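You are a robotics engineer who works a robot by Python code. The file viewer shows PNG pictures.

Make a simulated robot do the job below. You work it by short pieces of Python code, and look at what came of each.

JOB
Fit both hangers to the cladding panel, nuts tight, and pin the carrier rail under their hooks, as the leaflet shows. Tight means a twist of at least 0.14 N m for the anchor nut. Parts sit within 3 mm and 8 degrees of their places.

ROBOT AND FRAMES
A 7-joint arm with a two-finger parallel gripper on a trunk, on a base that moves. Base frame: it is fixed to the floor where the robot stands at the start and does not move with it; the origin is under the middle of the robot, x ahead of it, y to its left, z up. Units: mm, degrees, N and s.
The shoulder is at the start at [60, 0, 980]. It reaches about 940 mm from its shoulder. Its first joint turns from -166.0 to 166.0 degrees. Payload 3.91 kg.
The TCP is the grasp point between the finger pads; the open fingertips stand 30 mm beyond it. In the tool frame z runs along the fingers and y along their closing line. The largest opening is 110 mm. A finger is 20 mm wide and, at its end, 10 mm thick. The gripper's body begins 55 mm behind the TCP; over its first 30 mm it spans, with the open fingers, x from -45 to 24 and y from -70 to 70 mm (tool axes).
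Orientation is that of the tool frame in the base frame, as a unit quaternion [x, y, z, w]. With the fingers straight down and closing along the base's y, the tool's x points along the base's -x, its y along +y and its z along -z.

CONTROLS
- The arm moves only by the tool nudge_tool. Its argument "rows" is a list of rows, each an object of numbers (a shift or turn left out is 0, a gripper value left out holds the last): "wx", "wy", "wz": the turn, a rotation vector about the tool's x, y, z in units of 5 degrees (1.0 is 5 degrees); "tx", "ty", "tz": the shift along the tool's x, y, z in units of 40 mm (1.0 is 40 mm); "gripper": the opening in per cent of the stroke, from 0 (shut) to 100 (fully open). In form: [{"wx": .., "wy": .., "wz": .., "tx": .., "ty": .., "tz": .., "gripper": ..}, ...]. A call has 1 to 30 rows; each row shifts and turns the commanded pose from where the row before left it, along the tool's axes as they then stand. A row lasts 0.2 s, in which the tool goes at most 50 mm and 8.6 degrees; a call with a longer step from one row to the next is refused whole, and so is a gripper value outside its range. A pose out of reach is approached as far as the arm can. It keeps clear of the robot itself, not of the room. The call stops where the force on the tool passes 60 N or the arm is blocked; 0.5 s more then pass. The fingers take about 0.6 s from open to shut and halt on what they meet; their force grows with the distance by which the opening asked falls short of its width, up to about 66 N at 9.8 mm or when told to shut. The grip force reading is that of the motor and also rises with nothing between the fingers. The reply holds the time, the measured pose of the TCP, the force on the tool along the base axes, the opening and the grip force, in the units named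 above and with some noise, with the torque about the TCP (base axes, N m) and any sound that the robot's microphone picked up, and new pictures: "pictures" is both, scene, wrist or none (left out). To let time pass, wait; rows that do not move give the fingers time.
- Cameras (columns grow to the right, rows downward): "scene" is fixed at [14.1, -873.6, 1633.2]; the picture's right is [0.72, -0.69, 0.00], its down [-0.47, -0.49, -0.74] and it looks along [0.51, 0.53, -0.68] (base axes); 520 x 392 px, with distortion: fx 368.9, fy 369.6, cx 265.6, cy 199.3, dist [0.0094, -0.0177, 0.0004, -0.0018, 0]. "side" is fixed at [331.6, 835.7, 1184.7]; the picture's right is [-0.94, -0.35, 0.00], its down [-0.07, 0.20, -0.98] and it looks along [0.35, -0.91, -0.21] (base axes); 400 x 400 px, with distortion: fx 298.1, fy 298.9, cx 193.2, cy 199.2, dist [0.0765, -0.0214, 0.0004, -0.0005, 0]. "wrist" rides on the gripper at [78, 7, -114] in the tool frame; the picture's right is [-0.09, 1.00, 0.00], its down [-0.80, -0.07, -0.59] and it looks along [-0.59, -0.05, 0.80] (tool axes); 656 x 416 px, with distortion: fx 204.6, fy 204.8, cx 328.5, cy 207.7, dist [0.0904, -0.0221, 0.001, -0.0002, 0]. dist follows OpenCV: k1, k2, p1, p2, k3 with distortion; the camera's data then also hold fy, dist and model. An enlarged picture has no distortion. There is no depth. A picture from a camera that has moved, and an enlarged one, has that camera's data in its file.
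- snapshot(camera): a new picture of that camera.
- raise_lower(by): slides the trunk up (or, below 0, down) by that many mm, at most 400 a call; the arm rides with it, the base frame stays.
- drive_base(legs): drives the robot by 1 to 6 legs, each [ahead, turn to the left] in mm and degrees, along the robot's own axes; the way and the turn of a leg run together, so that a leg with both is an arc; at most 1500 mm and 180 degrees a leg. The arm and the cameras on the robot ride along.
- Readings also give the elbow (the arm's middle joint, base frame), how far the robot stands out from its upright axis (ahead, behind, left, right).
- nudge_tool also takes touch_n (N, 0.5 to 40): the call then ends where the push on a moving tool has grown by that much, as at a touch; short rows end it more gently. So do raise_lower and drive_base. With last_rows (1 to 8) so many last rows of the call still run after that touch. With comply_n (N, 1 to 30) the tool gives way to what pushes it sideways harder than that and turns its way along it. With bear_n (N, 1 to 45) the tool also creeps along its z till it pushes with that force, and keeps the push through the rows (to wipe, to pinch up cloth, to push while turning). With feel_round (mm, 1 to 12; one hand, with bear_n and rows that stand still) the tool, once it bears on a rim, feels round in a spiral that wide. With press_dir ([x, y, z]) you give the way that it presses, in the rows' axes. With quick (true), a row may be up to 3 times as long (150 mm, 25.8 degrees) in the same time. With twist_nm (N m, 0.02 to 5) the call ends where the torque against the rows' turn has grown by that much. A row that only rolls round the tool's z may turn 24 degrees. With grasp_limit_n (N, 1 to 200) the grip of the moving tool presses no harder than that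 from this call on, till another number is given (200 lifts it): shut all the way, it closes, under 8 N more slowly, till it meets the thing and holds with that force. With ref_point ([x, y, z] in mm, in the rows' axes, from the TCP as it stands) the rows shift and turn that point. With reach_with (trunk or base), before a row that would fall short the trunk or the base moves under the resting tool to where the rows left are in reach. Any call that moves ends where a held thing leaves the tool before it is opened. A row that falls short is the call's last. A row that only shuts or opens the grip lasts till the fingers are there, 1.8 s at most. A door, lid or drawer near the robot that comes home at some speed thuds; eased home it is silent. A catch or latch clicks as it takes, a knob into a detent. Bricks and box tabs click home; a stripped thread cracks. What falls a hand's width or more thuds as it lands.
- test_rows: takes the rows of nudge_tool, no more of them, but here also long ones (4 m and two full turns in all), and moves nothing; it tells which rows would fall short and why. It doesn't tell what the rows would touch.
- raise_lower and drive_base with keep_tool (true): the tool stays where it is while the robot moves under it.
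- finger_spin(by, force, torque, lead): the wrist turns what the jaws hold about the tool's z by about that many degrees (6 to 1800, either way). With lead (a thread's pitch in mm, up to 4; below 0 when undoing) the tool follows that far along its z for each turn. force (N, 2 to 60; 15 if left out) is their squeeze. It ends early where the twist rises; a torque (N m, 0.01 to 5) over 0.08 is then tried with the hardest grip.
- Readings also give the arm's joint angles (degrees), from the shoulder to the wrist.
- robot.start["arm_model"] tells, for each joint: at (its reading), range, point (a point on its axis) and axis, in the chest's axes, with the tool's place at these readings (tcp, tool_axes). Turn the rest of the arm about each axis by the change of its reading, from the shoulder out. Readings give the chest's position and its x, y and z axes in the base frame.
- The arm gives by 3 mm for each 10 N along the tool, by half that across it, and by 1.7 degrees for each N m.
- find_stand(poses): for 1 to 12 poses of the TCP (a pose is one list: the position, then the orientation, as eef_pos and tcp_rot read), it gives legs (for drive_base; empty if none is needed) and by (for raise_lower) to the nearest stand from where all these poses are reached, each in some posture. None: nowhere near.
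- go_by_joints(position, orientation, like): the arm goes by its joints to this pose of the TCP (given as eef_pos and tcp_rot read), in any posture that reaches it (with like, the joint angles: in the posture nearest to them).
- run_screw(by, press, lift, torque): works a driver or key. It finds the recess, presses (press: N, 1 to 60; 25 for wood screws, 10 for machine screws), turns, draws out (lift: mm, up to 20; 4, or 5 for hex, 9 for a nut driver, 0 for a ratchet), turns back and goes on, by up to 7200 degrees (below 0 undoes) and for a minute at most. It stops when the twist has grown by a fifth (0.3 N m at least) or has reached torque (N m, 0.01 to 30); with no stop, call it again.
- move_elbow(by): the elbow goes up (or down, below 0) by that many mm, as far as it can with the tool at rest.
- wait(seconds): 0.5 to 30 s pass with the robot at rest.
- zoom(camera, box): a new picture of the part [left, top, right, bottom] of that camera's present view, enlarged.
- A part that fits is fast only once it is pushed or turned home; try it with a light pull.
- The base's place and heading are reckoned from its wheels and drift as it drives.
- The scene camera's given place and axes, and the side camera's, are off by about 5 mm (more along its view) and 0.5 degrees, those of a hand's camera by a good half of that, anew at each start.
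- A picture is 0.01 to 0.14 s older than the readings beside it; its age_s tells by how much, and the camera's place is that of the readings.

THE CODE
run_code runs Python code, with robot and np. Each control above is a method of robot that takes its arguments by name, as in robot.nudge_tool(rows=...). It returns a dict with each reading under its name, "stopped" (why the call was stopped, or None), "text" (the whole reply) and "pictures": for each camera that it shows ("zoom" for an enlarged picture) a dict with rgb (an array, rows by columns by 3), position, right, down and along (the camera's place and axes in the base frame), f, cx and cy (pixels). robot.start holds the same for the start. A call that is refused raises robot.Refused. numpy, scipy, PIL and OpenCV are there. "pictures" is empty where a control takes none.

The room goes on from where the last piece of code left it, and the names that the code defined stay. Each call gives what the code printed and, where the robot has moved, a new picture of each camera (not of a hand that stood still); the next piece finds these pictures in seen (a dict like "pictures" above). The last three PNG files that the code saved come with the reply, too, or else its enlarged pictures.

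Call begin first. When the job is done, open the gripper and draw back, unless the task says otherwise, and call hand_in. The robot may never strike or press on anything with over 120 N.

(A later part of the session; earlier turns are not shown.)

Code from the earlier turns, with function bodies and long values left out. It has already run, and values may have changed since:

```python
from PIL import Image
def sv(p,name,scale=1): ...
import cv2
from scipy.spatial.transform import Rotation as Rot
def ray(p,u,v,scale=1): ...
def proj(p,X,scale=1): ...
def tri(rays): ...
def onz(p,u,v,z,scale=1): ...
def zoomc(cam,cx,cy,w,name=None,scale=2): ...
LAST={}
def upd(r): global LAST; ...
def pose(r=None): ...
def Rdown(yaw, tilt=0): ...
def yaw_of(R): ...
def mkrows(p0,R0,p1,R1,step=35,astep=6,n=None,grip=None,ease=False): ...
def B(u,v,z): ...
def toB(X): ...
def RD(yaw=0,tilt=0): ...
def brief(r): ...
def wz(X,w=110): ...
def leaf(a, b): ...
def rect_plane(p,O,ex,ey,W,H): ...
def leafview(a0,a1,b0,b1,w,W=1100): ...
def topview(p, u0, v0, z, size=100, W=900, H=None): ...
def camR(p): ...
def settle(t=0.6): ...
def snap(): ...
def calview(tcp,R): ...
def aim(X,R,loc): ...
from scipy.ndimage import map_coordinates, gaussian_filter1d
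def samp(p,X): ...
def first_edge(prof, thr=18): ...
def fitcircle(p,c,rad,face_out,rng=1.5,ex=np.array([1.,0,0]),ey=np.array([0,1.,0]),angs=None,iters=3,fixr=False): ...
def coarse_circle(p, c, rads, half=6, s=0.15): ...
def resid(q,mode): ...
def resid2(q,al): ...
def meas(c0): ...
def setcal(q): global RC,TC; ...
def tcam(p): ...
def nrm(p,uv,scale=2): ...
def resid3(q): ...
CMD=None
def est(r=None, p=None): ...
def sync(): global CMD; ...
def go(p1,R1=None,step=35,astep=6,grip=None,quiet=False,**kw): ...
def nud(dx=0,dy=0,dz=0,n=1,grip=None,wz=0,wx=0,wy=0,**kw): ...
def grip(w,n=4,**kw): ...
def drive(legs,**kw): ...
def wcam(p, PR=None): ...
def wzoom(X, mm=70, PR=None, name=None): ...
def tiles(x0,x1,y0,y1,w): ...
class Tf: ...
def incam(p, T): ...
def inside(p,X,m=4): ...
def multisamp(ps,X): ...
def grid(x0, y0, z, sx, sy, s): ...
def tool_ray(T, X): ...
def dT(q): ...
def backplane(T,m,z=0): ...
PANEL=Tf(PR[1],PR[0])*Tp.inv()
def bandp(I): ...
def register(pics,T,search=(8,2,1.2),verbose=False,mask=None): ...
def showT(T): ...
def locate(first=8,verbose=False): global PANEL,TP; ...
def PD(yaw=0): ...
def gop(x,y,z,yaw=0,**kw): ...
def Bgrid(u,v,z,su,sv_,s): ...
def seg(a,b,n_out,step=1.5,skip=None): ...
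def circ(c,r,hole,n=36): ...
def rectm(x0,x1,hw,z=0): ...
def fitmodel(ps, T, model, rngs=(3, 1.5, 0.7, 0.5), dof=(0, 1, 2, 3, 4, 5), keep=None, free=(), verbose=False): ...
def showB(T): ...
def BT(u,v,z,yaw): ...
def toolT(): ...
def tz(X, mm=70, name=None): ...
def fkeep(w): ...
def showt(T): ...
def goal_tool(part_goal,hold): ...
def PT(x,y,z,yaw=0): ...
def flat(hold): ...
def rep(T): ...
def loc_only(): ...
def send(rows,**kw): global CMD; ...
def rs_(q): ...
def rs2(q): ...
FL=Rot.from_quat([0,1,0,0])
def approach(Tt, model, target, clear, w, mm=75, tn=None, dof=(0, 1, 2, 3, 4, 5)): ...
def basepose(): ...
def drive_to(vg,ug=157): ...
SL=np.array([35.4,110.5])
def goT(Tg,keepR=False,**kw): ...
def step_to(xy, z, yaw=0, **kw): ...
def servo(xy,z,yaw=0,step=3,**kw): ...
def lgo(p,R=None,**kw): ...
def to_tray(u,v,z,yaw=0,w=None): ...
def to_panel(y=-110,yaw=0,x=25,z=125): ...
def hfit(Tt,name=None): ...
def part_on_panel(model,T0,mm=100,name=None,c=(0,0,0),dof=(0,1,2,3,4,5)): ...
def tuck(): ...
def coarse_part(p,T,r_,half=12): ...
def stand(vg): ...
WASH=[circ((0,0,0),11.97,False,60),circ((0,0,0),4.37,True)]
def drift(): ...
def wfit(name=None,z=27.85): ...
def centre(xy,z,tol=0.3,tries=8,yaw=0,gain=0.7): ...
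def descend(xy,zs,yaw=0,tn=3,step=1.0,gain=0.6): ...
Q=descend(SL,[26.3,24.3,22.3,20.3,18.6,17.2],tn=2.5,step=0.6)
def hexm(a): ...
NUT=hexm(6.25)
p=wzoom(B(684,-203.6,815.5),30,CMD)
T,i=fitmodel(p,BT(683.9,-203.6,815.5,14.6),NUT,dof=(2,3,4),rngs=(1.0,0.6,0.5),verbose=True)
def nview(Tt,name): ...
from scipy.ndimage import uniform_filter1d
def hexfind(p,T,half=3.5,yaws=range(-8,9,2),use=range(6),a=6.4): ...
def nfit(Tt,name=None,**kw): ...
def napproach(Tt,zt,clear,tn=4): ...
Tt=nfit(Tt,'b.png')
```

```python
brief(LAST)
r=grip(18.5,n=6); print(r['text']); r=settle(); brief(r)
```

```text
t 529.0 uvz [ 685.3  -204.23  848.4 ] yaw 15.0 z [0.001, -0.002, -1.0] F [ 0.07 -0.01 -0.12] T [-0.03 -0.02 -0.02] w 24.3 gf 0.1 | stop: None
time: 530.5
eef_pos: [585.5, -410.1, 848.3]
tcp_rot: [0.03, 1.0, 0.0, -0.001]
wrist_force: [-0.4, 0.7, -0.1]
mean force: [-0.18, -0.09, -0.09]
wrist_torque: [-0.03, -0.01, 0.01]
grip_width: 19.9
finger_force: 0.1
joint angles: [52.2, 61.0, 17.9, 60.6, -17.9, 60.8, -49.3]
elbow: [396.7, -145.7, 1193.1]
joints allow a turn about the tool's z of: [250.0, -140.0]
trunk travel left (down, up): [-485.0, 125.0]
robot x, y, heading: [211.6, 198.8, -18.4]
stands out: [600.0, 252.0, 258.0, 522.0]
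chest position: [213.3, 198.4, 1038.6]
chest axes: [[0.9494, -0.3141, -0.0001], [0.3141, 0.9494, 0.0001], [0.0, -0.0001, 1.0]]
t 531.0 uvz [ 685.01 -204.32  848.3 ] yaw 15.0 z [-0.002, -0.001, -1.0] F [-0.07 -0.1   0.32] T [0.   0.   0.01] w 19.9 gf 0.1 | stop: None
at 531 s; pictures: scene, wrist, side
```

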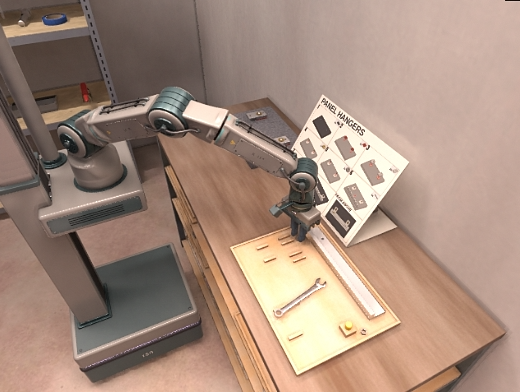

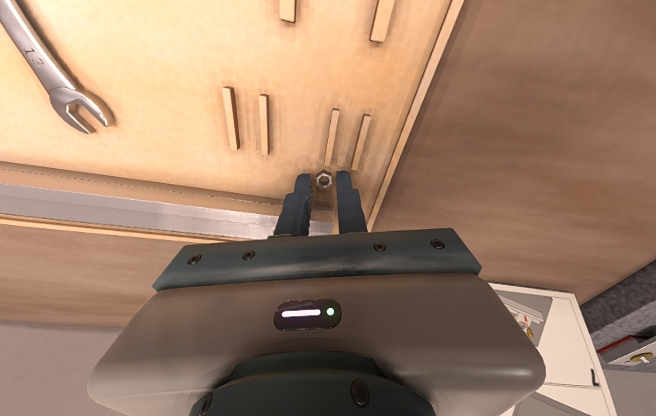

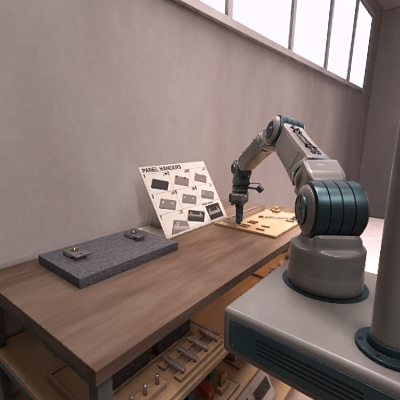

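```python
Tt=napproach(Tt,23.7,(3.5,))
r=nud(dx=Tt.t[0]*0.7,dy=Tt.t[1]*0.7,dz=6,n=12,touch_n=3); r=settle(); brief(r)
Tt=nfit(Tf(FL,[0,0,23.75]),'a.png')
z0=est()[0][2]
```

```text
nut xyz [-1.05 -0.55 27.2 ] ypr [0. 0. 0.]
t 536.1 uvz [ 683.91 -203.85  838.2 ] yaw 15.0 z [-0.002, -0.001, -1.0] F [-0.04 -0.18  0.64] T [-0.04 -0.   -0.01] w 19.9 gf 0.1 | stop: None
nut xyz [-0.65 -0.5  23.75] ypr [0. 0. 0.]
at 536 s; pictures: scene, wrist, side, a.png
```

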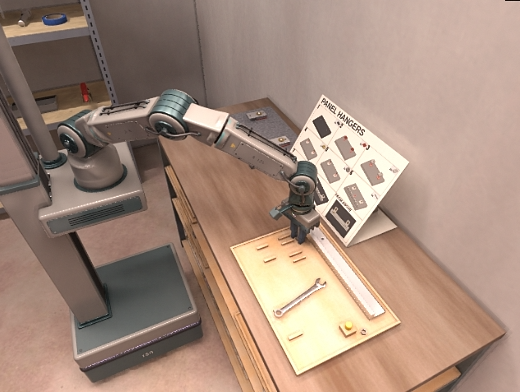

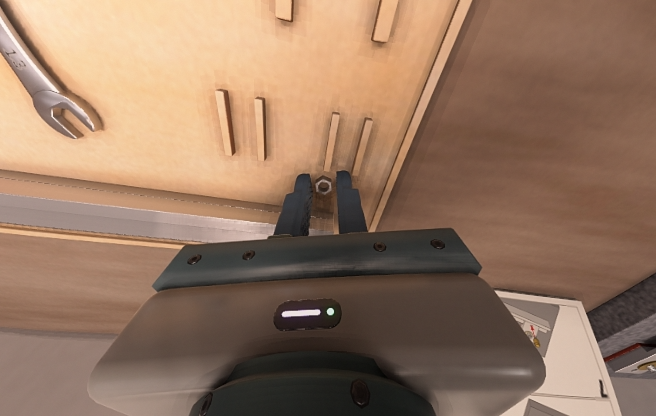

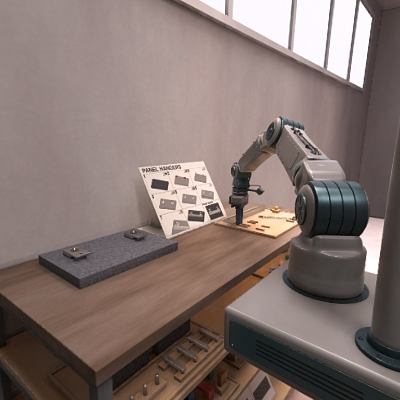

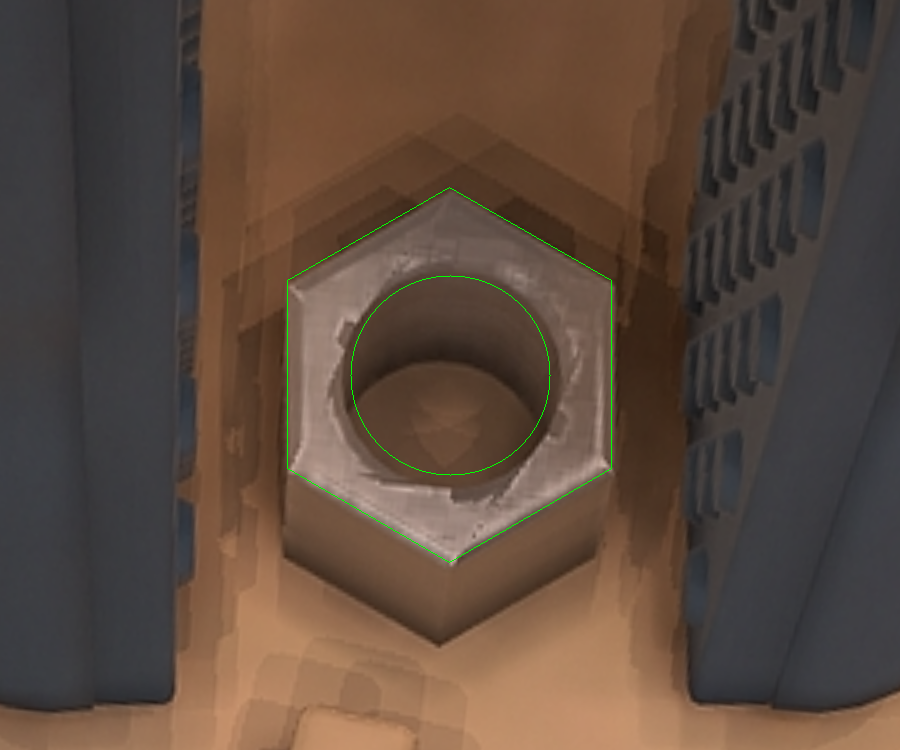

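```python
for k in range(5):
    if abs(Tt.t[0])<0.25: break
    r=nud(dx=Tt.t[0]*0.7,dy=Tt.t[1]*0.5,n=1); settle(0.5); Tt=nfit(Tf(FL,[0,0,23.75]),yaws=[0]); print(LAST['mean force'])
r=grip(0,n=8,grasp_limit_n=25); r=settle(); brief(r)
r=nud(dz=-4,n=4); r=nud(dz=-30,n=4); r=settle(); brief(r)
Tt=nfit(Tf(FL,[0,0,23.75]),'a.png',use=(0,2,3,5),yaws=[-2,0,2]); tz([0,0,26],30,'b.png')
```

```text
nut xyz [ 0.65 -0.45 23.75] ypr [0. 0. 0.]
[-0.19, 0.03, 0.54]
nut xyz [-0.4  -0.1  23.75] ypr [0. 0. 0.]
[-0.15, 0.02, -0.05]
nut xyz [ 0.3   0.7  23.75] ypr [0. 0. 0.]
[-0.39, 0.04, -0.11]
nut xyz [ 0.05 -0.7  23.75] ypr [0. 0. 0.]
[-0.14, 0.01, 0.18]
t 544.0 uvz [ 684.38 -204.    839.4 ] yaw 15.0 z [-0.001, -0.004, -1.0] F [0.17 0.4  0.39] T [0.01 0.   0.03] w 12.1 gf 25.7 | stop: None
t 547.0 uvz [ 683.62 -204.57  872.3 ] yaw 15.0 z [-0.003, -0.005, -1.0] F [ 0.03 -0.41  0.1 ] T [0.   0.   0.02] w 12.1 gf 25.4 | stop: None
nut xyz [-0.2  -0.15 23.75] ypr [-2.  0.  0.]
at 547 s; pictures: scene, wrist, side, a.png, b.png
```

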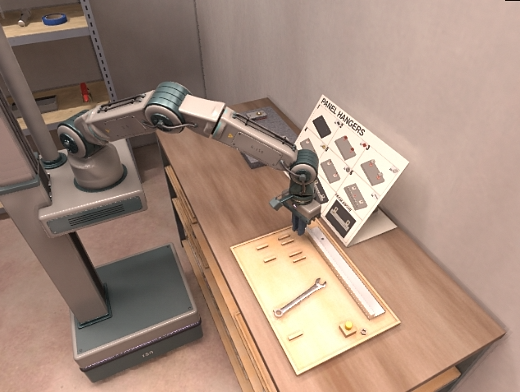

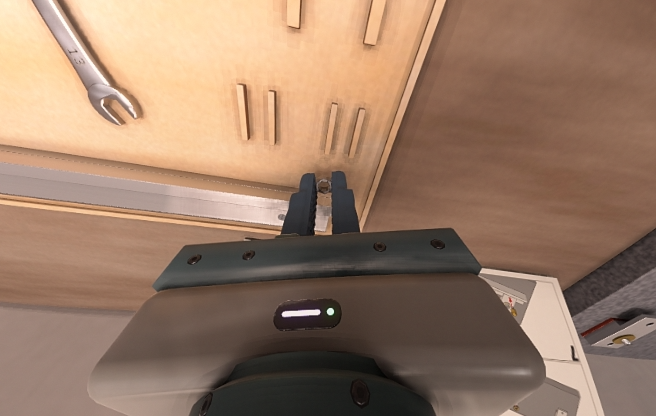

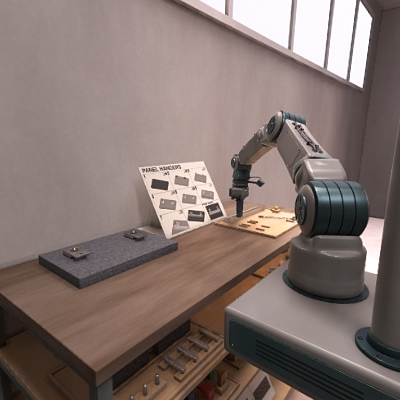

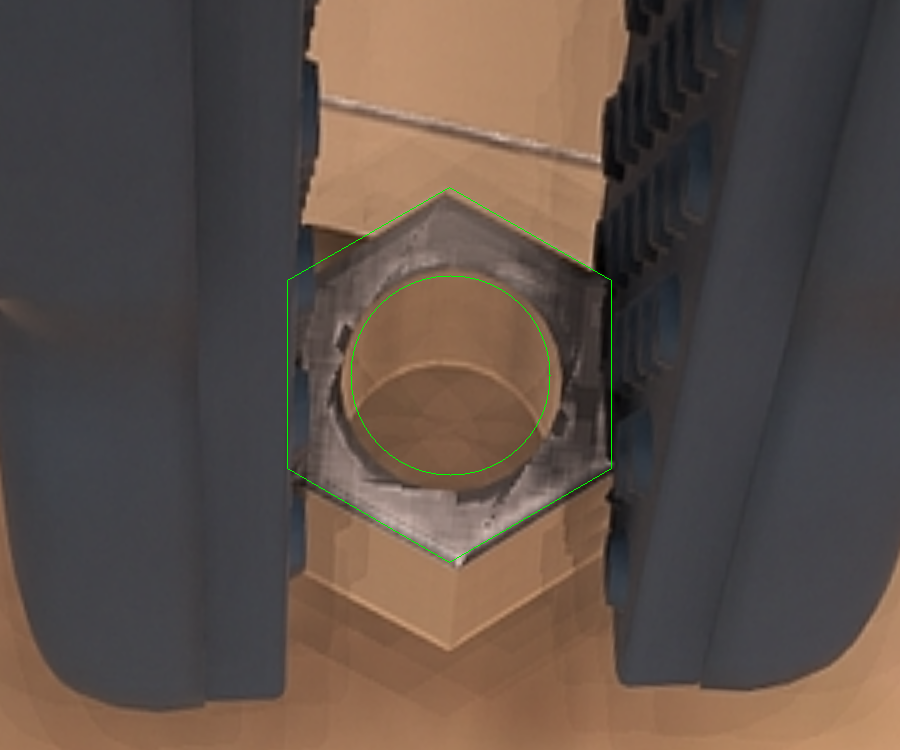

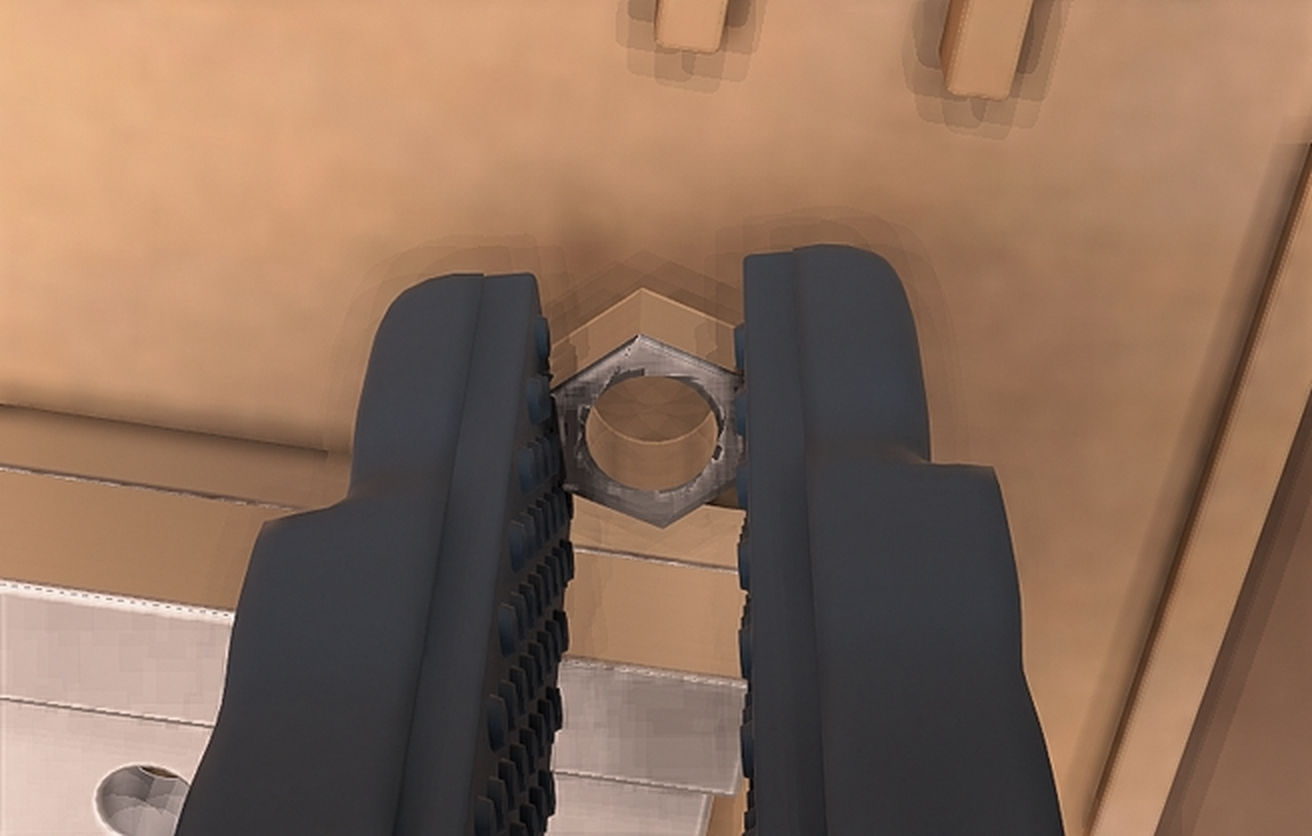

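```python
HOLD=Tf(FL,[-0.15,-0.2,30.2])
to_panel(110); locate(8)
gop(35,110.5,80,0,quiet=True); locate()
gop(35.4,110.5,72,85,quiet=True,astep=8); locate()
gop(35.4,110.5,66,85,quiet=True); locate()
for c in (6,3): Q=servo(SL,25.55+c,yaw=85)
Q=centre(SL,26.8,yaw=85)
Tt=nfit(Tf(FL,[0,0,23.75]),None,use=(0,2,3,5),yaws=[-2,0,2]); tz([0,0,26],30,'a.png'); print(LAST['joint angles'])
```

```text
t 555.1 uvz [847.99 460.83 956.5 ] yaw -0.7 z [-0.012, 0.002, -1.0] F [ 0.7  -0.19 -0.1 ] T [-0.01 -0.   -0.04] w 12.1 gf 25.7 | stop: None
tool in panel: pos [ 23.81 107.91 126.27] yaw 0.43 z-axis [-8.15  2.49] mrad n 508 e 0.014 | corr [ 0.5  -0.56  0.55]
tool in panel: pos [ 34.15 111.01  79.46] yaw -0.07 z-axis [-2.49 -1.29] mrad n 323 e 0.011 | corr [-0.85  0.51 -0.54]
tool in panel: pos [ 36.78 109.91  70.72] yaw 84.57 z-axis [-1.5   5.98] mrad n 235 e 0.014 | corr [ 1.38 -0.59 -1.28]
tool in panel: pos [ 35.45 110.79  66.37] yaw 85.07 z-axis [-1.57  5.83] mrad n 228 e 0.013 | corr [0.05 0.29 0.37]
tool in panel: pos [ 35.19 109.83  61.76] yaw 85.07 z-axis [-1.6   5.66] mrad n 225 e 0.014 | corr [-0.05 -0.36  0.01]
   part in panel [ 35.35 110.14  31.56] yaw 85.07 F [-0.32  0.09  0.  ]
tool in panel: pos [ 35.26 110.    59.04] yaw 85.07 z-axis [-1.68  5.61] mrad n 219 e 0.014 | corr [ 0.02 -0.2   0.29]
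   part in panel [ 35.42 110.3   28.84] yaw 85.07 F [ 0.12  0.02 -0.4 ]
tool in panel: pos [ 35.52 110.23  56.44] yaw 85.07 z-axis [-1.65  5.64] mrad n 216 e 0.014 | corr [ 0.27  0.1  -0.56]
   part in panel [ 35.68 110.54  26.24] yaw 85.07 F [ 0.44  0.1  -0.08]
nut xyz [-0.05 -0.25 23.75] ypr [0. 0. 0.]
[-3.1, 65.8, 36.5, 50.4, -34.5, 72.4, -52.0]
at 565 s; pictures: scene, wrist, side, a.png
```

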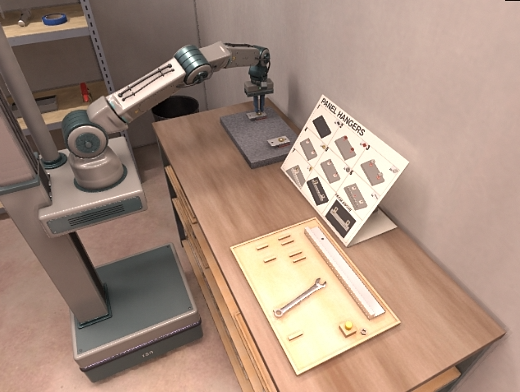

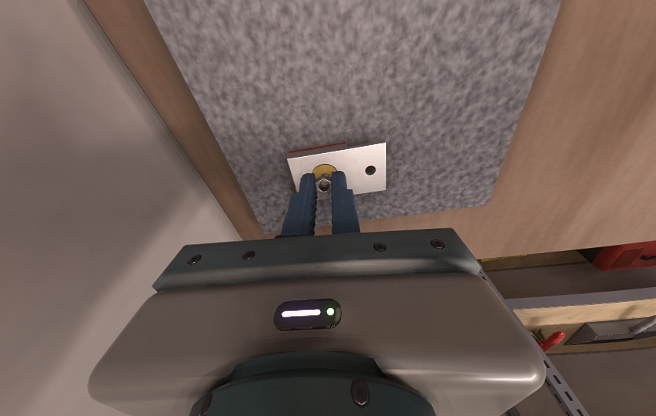

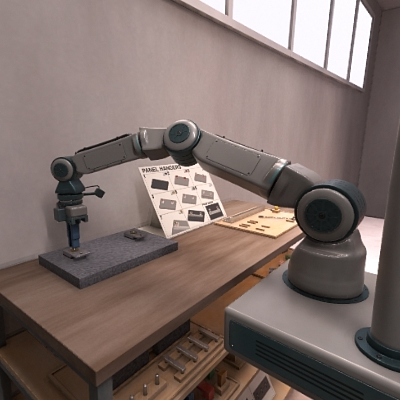

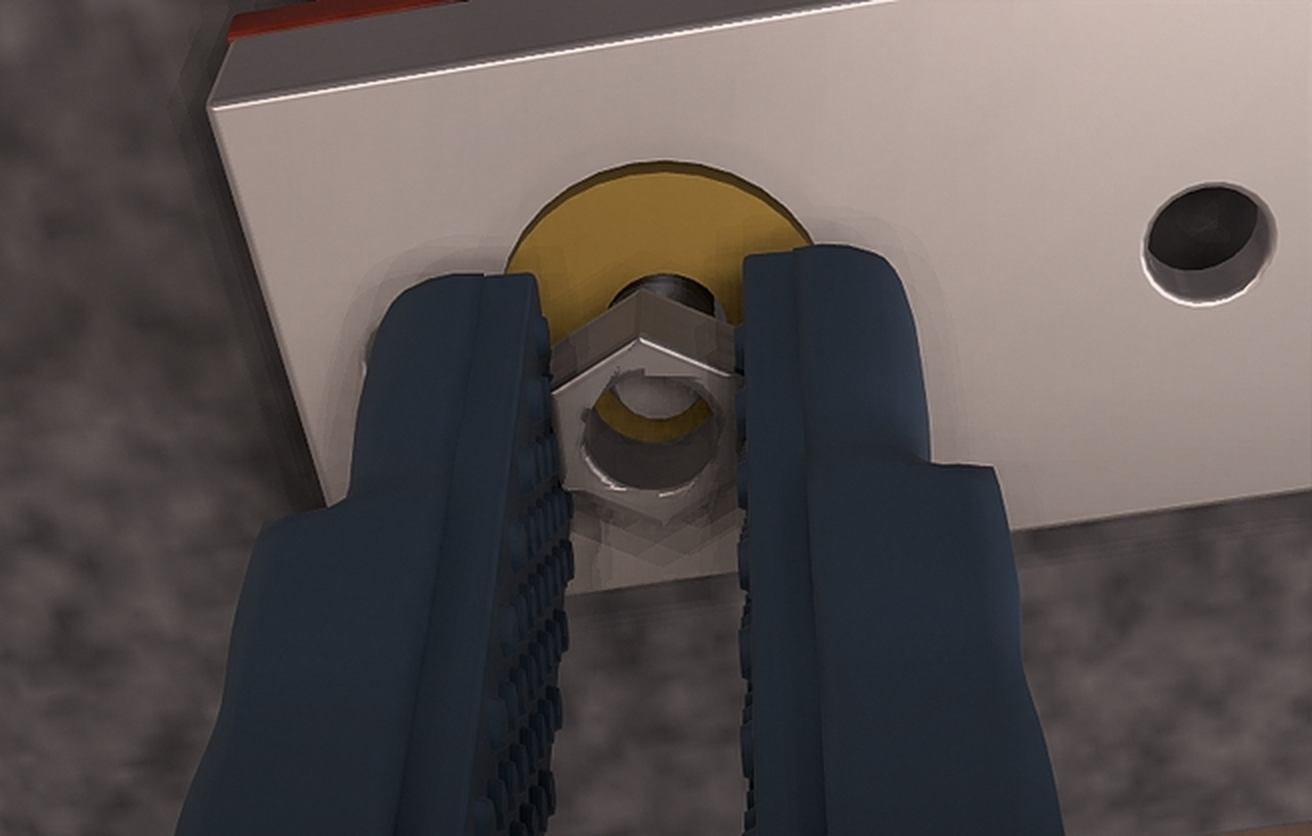

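```python
HOLD=Tf(FL,[-0.05,-0.22,30.2])
Q=descend(SL,[24.8,23.6,22.4],yaw=85,tn=3,step=0.4)
print(LAST['text']); tz([0,0,26],30,'a.png')
```

```text
tool in panel: pos [ 35.29 110.8   54.82] yaw 85.07 z-axis [-1.58  5.69] mrad n 214 e 0.014 | corr [-0.06  0.53 -0.18]
   part in panel [ 35.46 111.    24.62] yaw 85.07 F [-0.22 -0.09 -0.23]
tool in panel: pos [ 35.08 110.25  53.64] yaw 85.08 z-axis [-1.33  6.15] mrad n 213 e 0.013 | corr [-0.17 -0.25 -0.16]
   part in panel [ 35.26 110.47  23.44] yaw 85.08 F [ 0.42  0.75 -0.41]
tool in panel: pos [ 35.24 110.38  53.71] yaw 85.05 z-axis [ 0.74 -0.27] mrad n 214 e 0.014 | corr [0.08 0.11 1.11]
   part in panel [ 35.49 110.41  23.51] yaw 85.05 F [-0.09  0.12  0.04]
time: 569.0
eef_pos: [961.3, 167.5, 883.7]
tcp_rot: [-0.541, 0.841, -0.002, 0.0]
wrist_force: [0.5, -0.4, 0.4]
mean force: [-0.05, 0.14, 0.04]
wrist_torque: [0.04, -0.01, -0.02]
grip_width: 12.1
finger_force: 25.3
joint angles: [-3.2, 65.8, 36.3, 50.6, -34.7, 72.1, -51.8]
elbow: [622.6, 106.9, 1168.3]
trunk travel left (down, up): [-485.0, 125.0]
robot x, y, heading: [211.6, 198.8, -18.4]
stands out: [778.0, 252.0, 259.0, 258.0]
chest position: [213.4, 198.7, 1038.2]
chest axes: [[0.9494, -0.3141, -0.0001], [0.3141, 0.9494, -0.0001], [0.0001, 0.0001, 1.0]]
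at 569 s; pictures: scene, wrist, side, a.png
```

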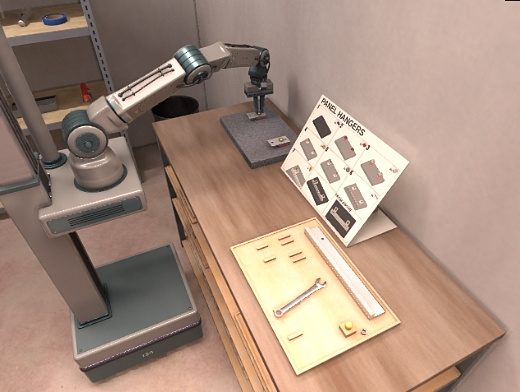

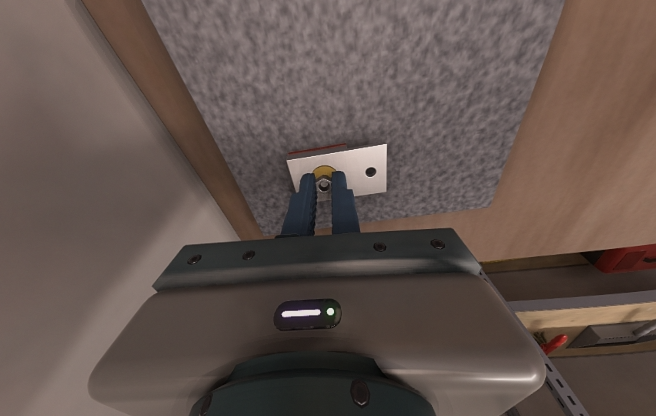

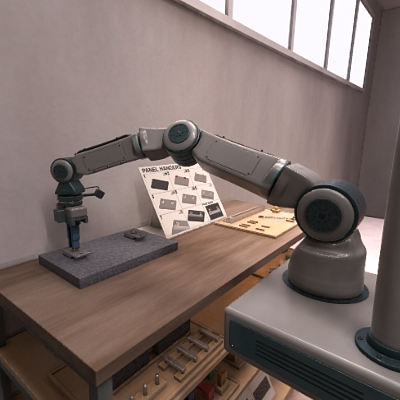

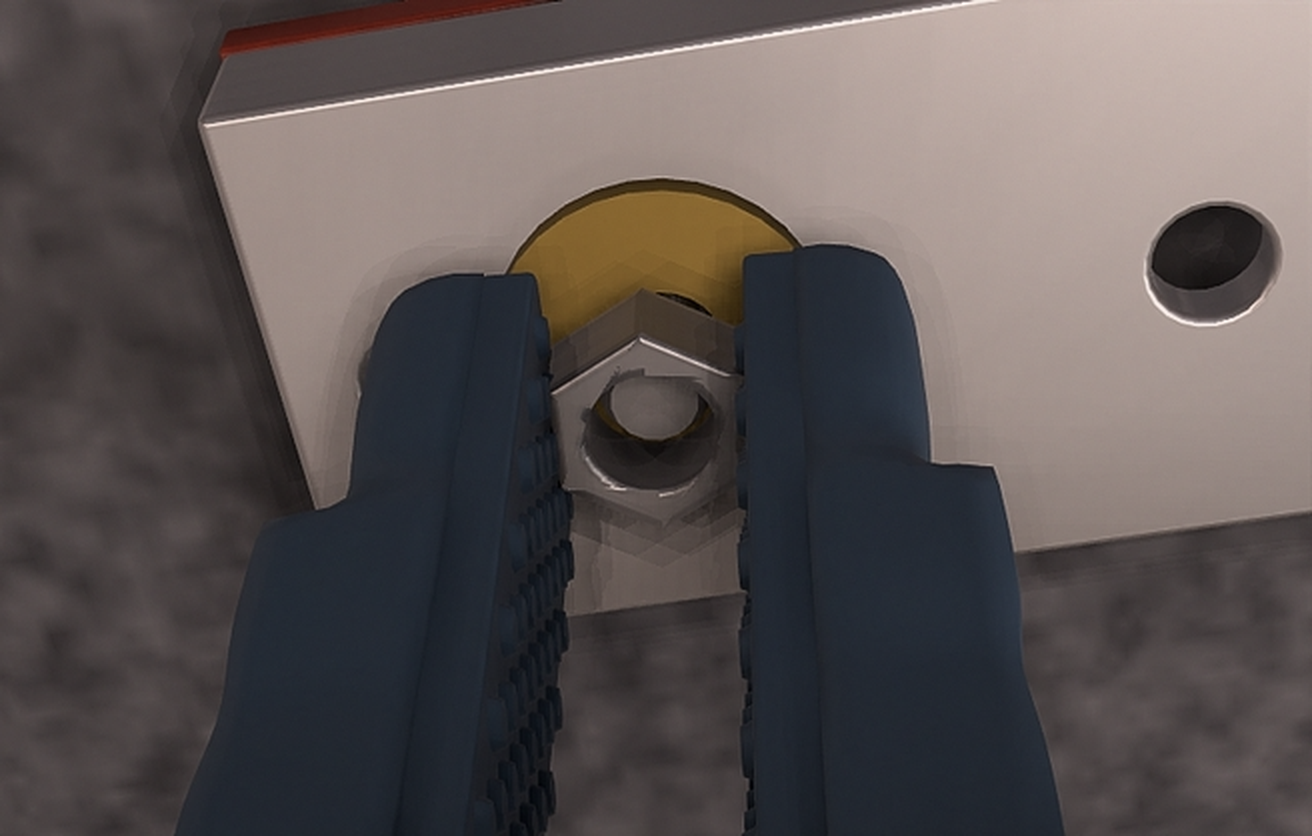

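```python
r=nud(dz=1.0,n=3); T=locate(4); rep(T); brief(LAST)
def roll(deg,adv=None,per=10,**kw):
    n=int(np.ceil(abs(deg)/per)); adv=deg/360*1.25 if adv is None else adv
    return send([dict(wz=deg/n/5,tz=adv/n/40) for _ in range(n)],**kw)
for k in range(3):
    r=roll(57,twist_nm=0.12); brief(r); T=locate(4); rep(T)
    if r['stopped']: break
tz([0,0,26],30,'a.png')
```

```text
tool in panel: pos [ 35.18 110.67  52.42] yaw 85.06 z-axis [1.67 1.22] mrad n 208 e 0.014 | corr [-0.07  0.28 -0.29]
   part in panel [ 35.45 110.74  22.22] yaw 85.07 F [1.41 1.16 0.7 ]
t 570.4 uvz [858.94 462.78 882.8 ] yaw 83.9 z [0.003, -0.003, -1.0] F [1.42 1.15 0.69] T [ 0.05 -0.02 -0.02] w 12.1 gf 25.9 | stop: None
t 572.0 uvz [859.09 462.62 882.6 ] yaw 27.1 z [0.003, -0.001, -1.0] F [2.59 2.34 0.6 ] T [ 0.01 -0.03 -0.02] w 12.5 gf 25.8 | stop: None
tool in panel: pos [ 35.38 110.77  52.19] yaw 28.25 z-axis [ 4.7 -0.4] mrad n 243 e 0.008 | corr [ 0.2   0.11 -0.04]
   part in panel [ 35.67 110.59  21.99] yaw 28.25 F [1.96 1.87 1.11]
t 574.0 uvz [859.06 462.4  882.4 ] yaw -30.1 z [0.002, -0.0, -1.0] F [3.07 1.55 0.6 ] T [-0.03 -0.1  -0.02] w 12.4 gf 25.5 | stop: None
tool in panel: pos [ 35.52 110.59  52.02] yaw -28.97 z-axis [ 5.33 -0.64] mrad n 199 e 0.014 | corr [ 0.14 -0.19  0.03]
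   part in panel [ 35.62 110.35  21.82] yaw -28.97 F [3.17 1.28 0.87]
t 576.0 uvz [858.84 462.12 881.4 ] yaw -87.3 z [0.006, -0.002, -1.0] F [ 3.19 -0.73  0.  ] T [-0.02 -0.04 -0.02] w 11.9 gf 25.2 | stop: None
tool in panel: pos [ 35.45 110.4   51.89] yaw -86.01 z-axis [ 6.68 -3.93] mrad n 121 e 0.011 | corr [-0.07 -0.19  0.06]
   part in panel [ 35.44 110.21  21.69] yaw -86.01 F [ 3.47 -0.01  0.27]
at 576 s; pictures: scene, wrist, side, a.png
```

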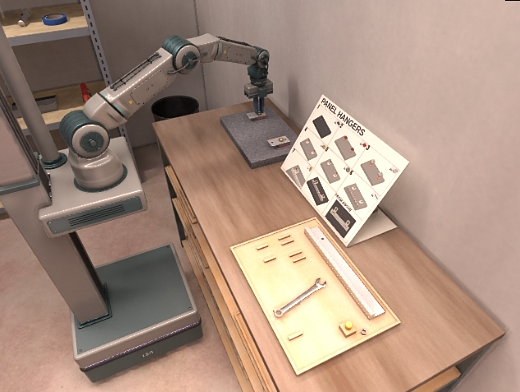

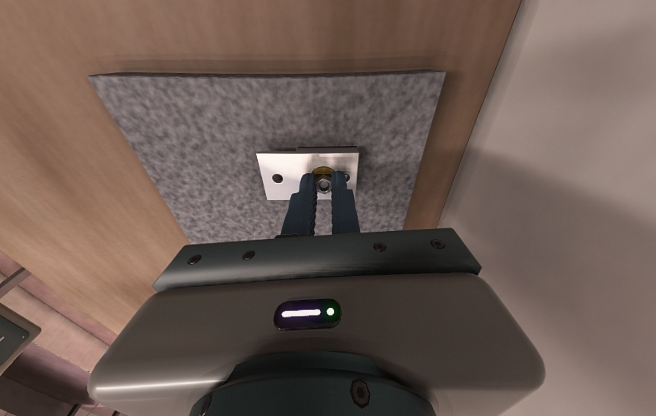

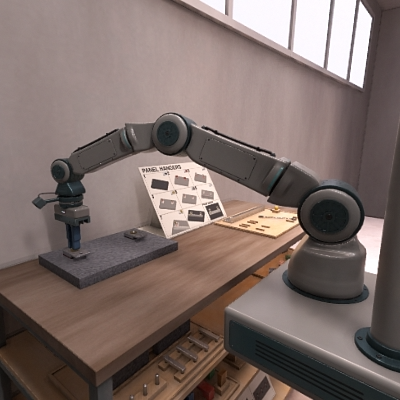

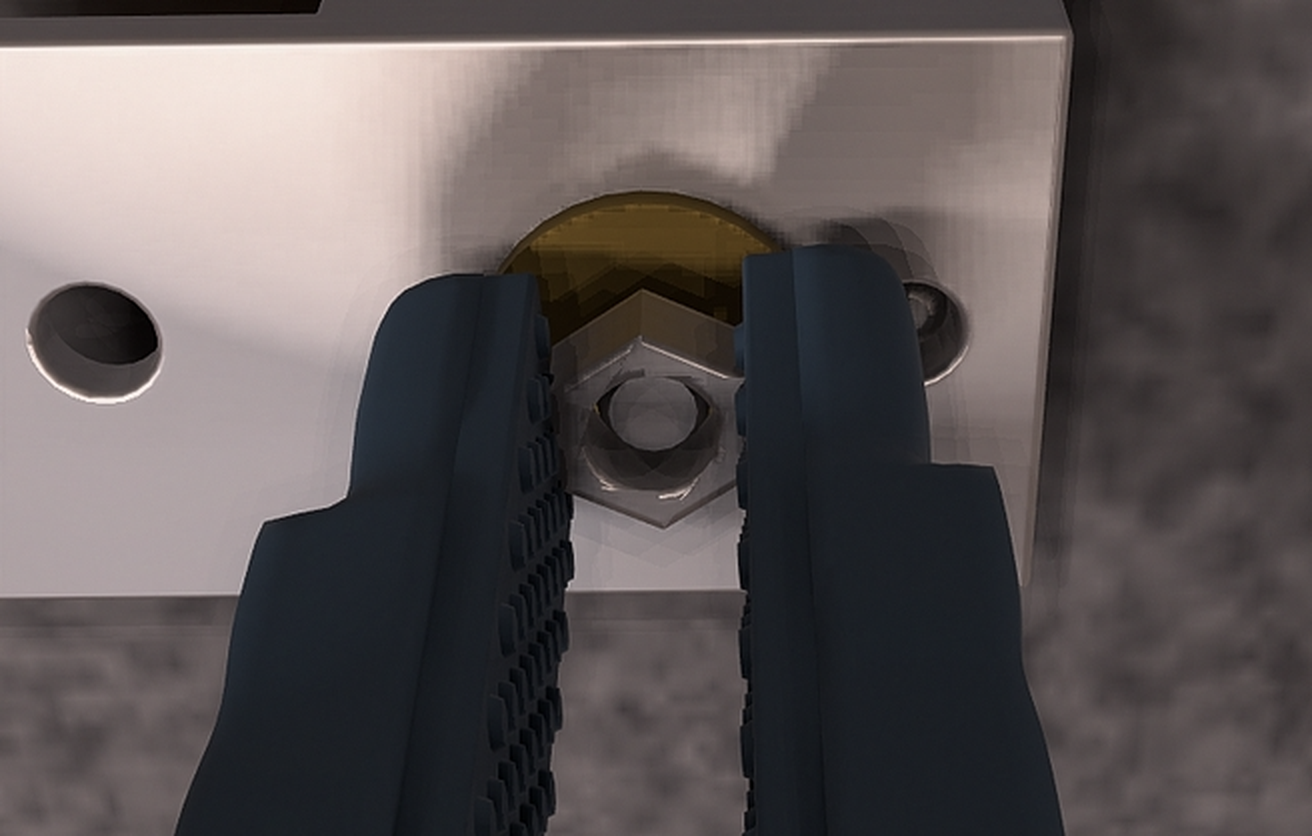

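```python
Fw=np.array(LAST['mean force']); 
P,R=CMD; go(P+np.array([Fw[0],Fw[1],0])*0.15,quiet=True); T=locate(4); rep(T)
r=nud(dz=-1.5,n=3); T=locate(4); rep(T)
r=nud(dz=-1.0,n=3); T=locate(4); rep(T)
```

```text
tool in panel: pos [ 35.51 110.39  51.9 ] yaw -85.76 z-axis [ 5.36 -3.51] mrad n 124 e 0.010 | corr [-0.46 -0.01  0.01]
   part in panel [ 35.46 110.22  21.7 ] yaw -85.76 F [ 0.44 -0.35  0.49]
tool in panel: pos [ 35.56 110.4   51.93] yaw -85.70 z-axis [ 3.92 -3.65] mrad n 126 e 0.010 | corr [ 0.06 -0.   -1.47]
   part in panel [ 35.46 110.22  21.73] yaw -85.70 F [-1.08 -0.74 -4.16]
tool in panel: pos [ 35.6  110.4   51.94] yaw -85.70 z-axis [ 2.73 -4.31] mrad n 127 e 0.011 | corr [ 0.04  0.01 -1.  ]
   part in panel [ 35.46 110.21  21.74] yaw -85.70 F [-1.39 -0.84 -7.52]
at 580 s; pictures: scene, wrist, side, 1568_zoom.png, 1569_zoom.png, 1570_zoom.png
```

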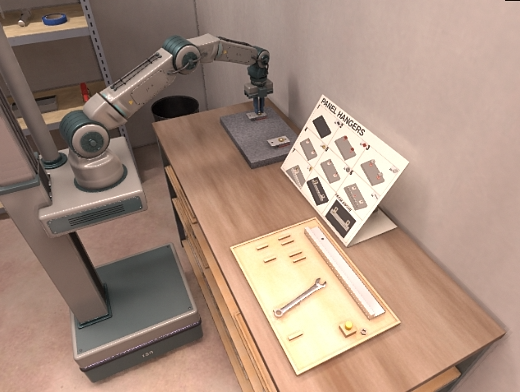

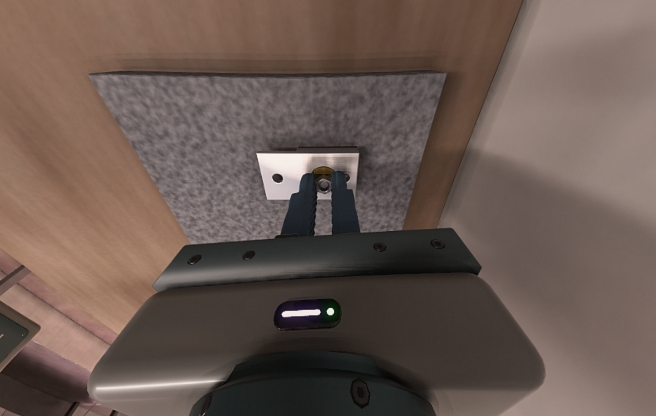

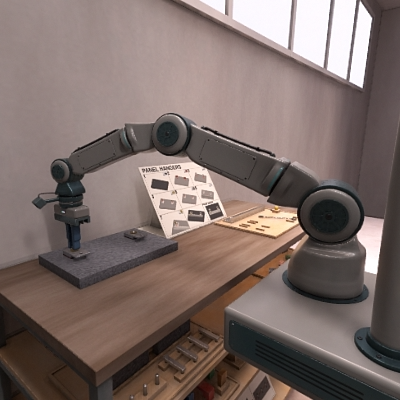

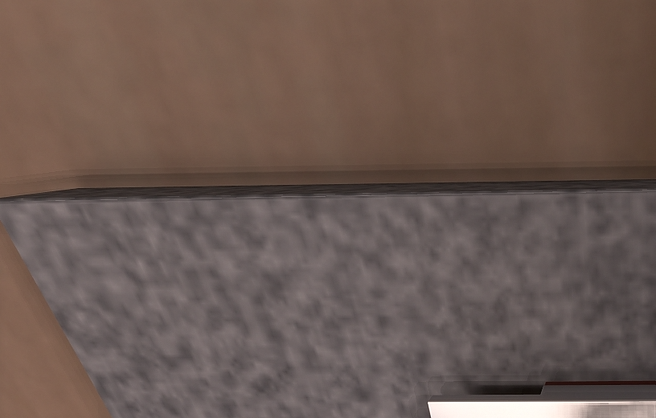

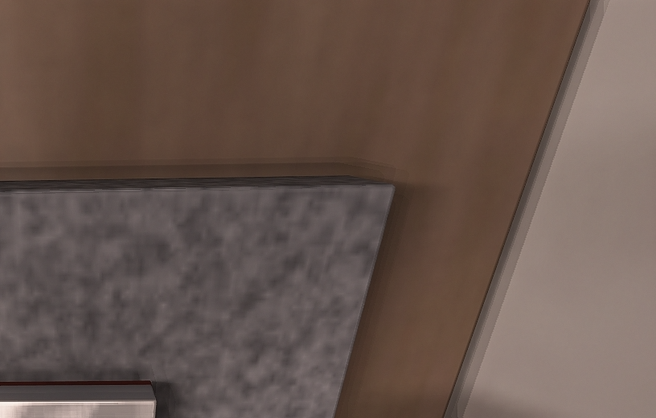

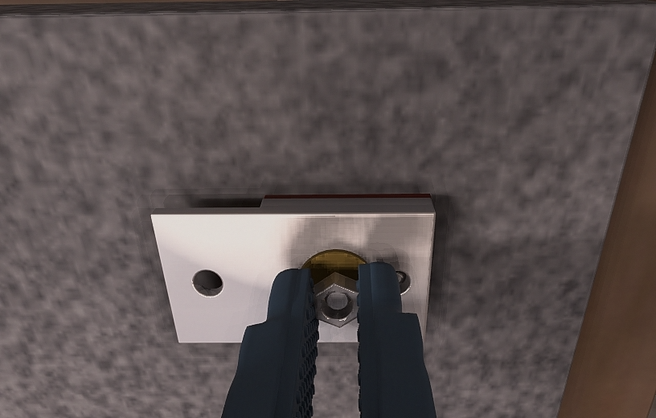

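```python
import io,contextlib
def qlocate(s=4):
    with contextlib.redirect_stdout(io.StringIO()): return locate(s)
def tz_mean(n=6):
    v=[];F=[]
    for _ in range(n):
        r=settle(0.5); v.append(r['wrist_torque'][2]); F.append(r['mean force'])
    return float(np.mean(v)),np.mean(F,0)
def axis_to(xy,ztip,yaw,tol=0.45,tries=4):
    # open fingers: put the roll axis on xy with the tips at ztip
    for k in range(tries):
        tip=TP([-0.05,-0.2,30]); e=np.r_[xy,ztip]-tip; dy=(yaw-yaw_of(TP.R)+180)%360-180
        if np.linalg.norm(e[:2])<tol and abs(e[2])<0.5 and abs(dy)<1.5: break
        P,R=CMD; Rn=R if abs(dy)<1 else Rot.from_euler('z',dy,degrees=True)*R
        go(P+PANEL.R.apply(e)*(0.9 if k==0 else 0.6),Rn,quiet=True); qlocate()
    return TP([-0.05,-0.2,30])
def stroke(xy,nutz,y0,deg,lim=0.1):
    r=grip(24,n=5,grasp_limit_n=25); assert r['grip_width']>19
    back=y0-yaw_of(TP.R)
    if abs(back)>1: roll(-back,adv=0,per=15)
    qlocate(); tip=axis_to(xy,nutz+1.5,y0)
    r=grip(0,n=6); w=r['grip_width']; qlocate(); ya=yaw_of(TP.R)
    r=roll(deg,twist_nm=lim,per=8); st=r['stopped']; qlocate(); yb=yaw_of(TP.R)
    nutz-=(ya-yb)/360*1.25
    print('tip',tip,'w',w,'turned %.1f'%(ya-yb),'nut z %.2f'%nutz,'tip z %.2f'%TP([0,0,30])[2],'F',LAST['mean force'],'Tz',LAST['wrist_torque'][2],'w',LAST['grip_width'],st)
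    return nutz,st
r=nud(dz=2.3,n=3); qlocate(); brief(LAST)
nz=21.7
for k in range(4):
    nz,st=stroke(SL,nz,yaw_of(TP.R)+180,180)
    if st: break
tz([0,0,26],30,'a.png'); print(LAST['joint angles'])
```

```text
t 580.8 uvz [858.94 462.15 881.5 ] yaw -86.9 z [0.003, -0.002, -1.0] F [-1.73 -0.76 -3.08] T [-0.03  0.08  0.02] w 11.9 gf 25.3 | stop: None
tip [ 35.73 110.5   22.98] w 12.1 turned 179.9 nut z 21.08 tip z 23.14 F [-1.16, -0.16, 0.22] Tz 0.0 w 12.1 None
tip [ 35.43 110.22  23.06] w 12.3 turned 180.4 nut z 20.45 tip z 22.33 F [0.55, -3.11, 0.96] Tz 0.04 w 12.3 None
tip [ 34.94 110.49  22.52] w 12.5 turned 180.1 nut z 19.82 tip z 22.10 F [-0.88, -1.05, -0.1] Tz -0.02 w 12.4 None
tip [ 35.24 111.54  21.74] w 12.4 turned 179.8 nut z 19.20 tip z 21.16 F [-1.76, -0.36, -0.05] Tz -0.03 w 12.4 None
[-14.5, 62.2, 7.0, 50.5, -7.0, 67.9, 107.8]
at 644 s; pictures: scene, wrist, side, a.png
```

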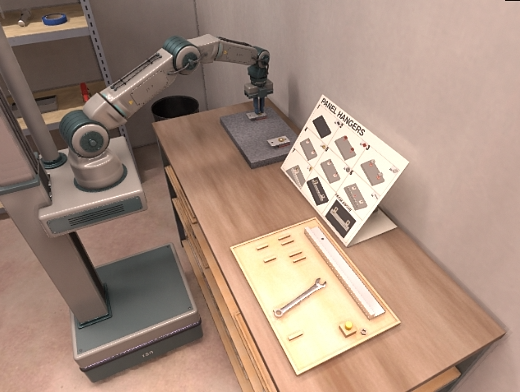

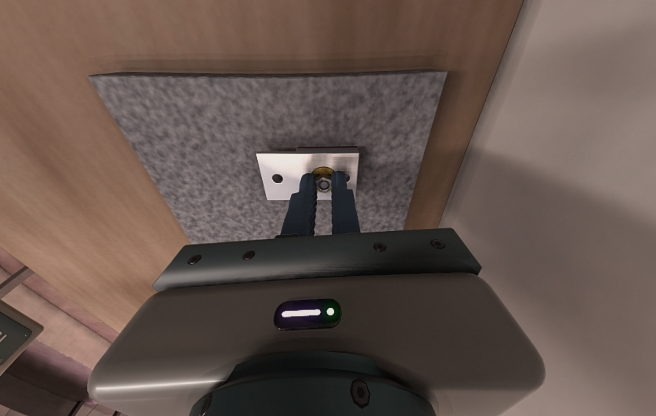

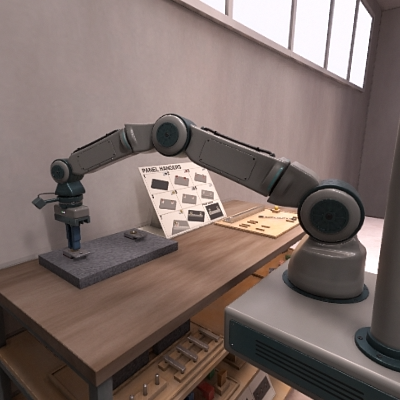

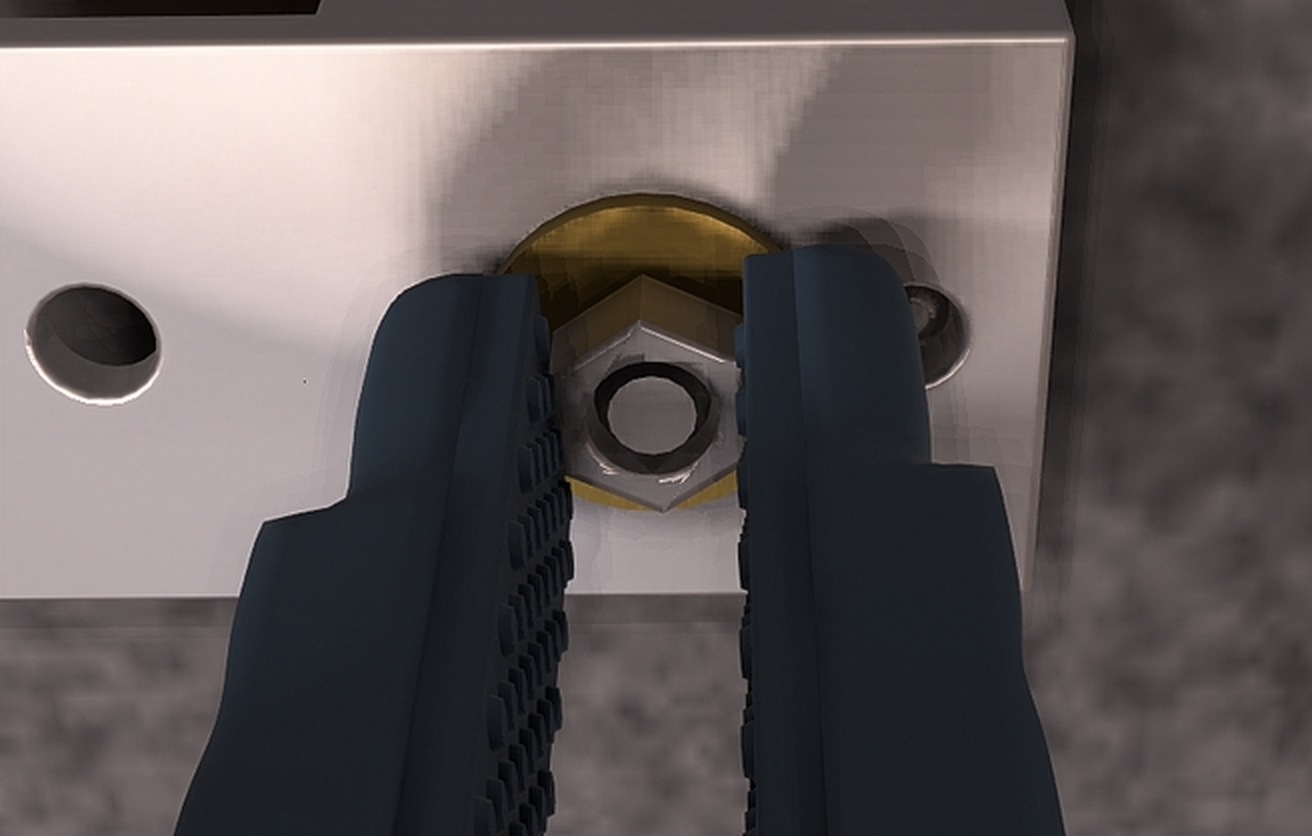

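```python
def roll(deg,adv=None,per=10,**kw):
    n=int(np.ceil(abs(deg)/per)); adv=deg/360*1.25 if adv is None else adv
    rows=[dict(wz=deg/n/5,tz=adv/n/40) for _ in range(n)]
    for i in range(0,n,30):
        r=send(rows[i:i+30],**kw)
        if r['stopped']: break
    return r
def stroke(xy,nutz,y0,deg,lim=0.1,per=8):
    r=grip(24,n=5,grasp_limit_n=25); assert r['grip_width']>19
    back=y0-yaw_of(TP.R)
    if abs(back)>1: roll(-back,adv=0,per=15)
    qlocate(); tip=axis_to(xy,nutz+1.5,y0)
    r=grip(0,n=6); w=r['grip_width']; qlocate(); ya=yaw_of(TP.R)
    r=roll(deg,twist_nm=lim,per=per); st=r['stopped']; qlocate(); yb=yaw_of(TP.R)
    nutz-=(ya-yb)/360*1.25
    print('tip',tip,'w',w,'turned %.1f'%(ya-yb),'nut z %.2f'%nutz,'tip z %.2f'%TP([0,0,30])[2],'F',LAST['mean force'],'Tz',LAST['wrist_torque'][2],'w',LAST['grip_width'],st)
    return nutz,st
for k in range(3):
    nz,st=stroke(SL,nz,yaw_of(TP.R)+180,180,lim=0.08,per=4)
    if st: break
print(tz_mean(),yaw_of(TP.R)); tz([0,0,26],30,'a.png')
```

```text
tip [ 35.63 111.09  20.75] w 12.3 turned 180.1 nut z 18.57 tip z 20.40 F [-1.95, -1.78, 0.33] Tz 0.0 w 12.3 None
tip [ 35.11 110.21  19.82] w 12.2 turned 179.8 nut z 17.95 tip z 19.69 F [-1.5, -0.43, -0.03] Tz -0.02 w 12.2 None
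tip [ 36.3  110.    19.52] w 12.6 turned 116.9 nut z 17.54 tip z 19.62 F [-0.48, -0.31, 0.17] Tz -0.02 w 12.3 stopped in row 30: the torque grew by the amount asked; the commanded pose is now the measured one
(-0.0016666666666666668, array([-0.12, -0.73,  0.46])) -23.054218735446057
at 708 s; pictures: scene, wrist, side, a.png
```

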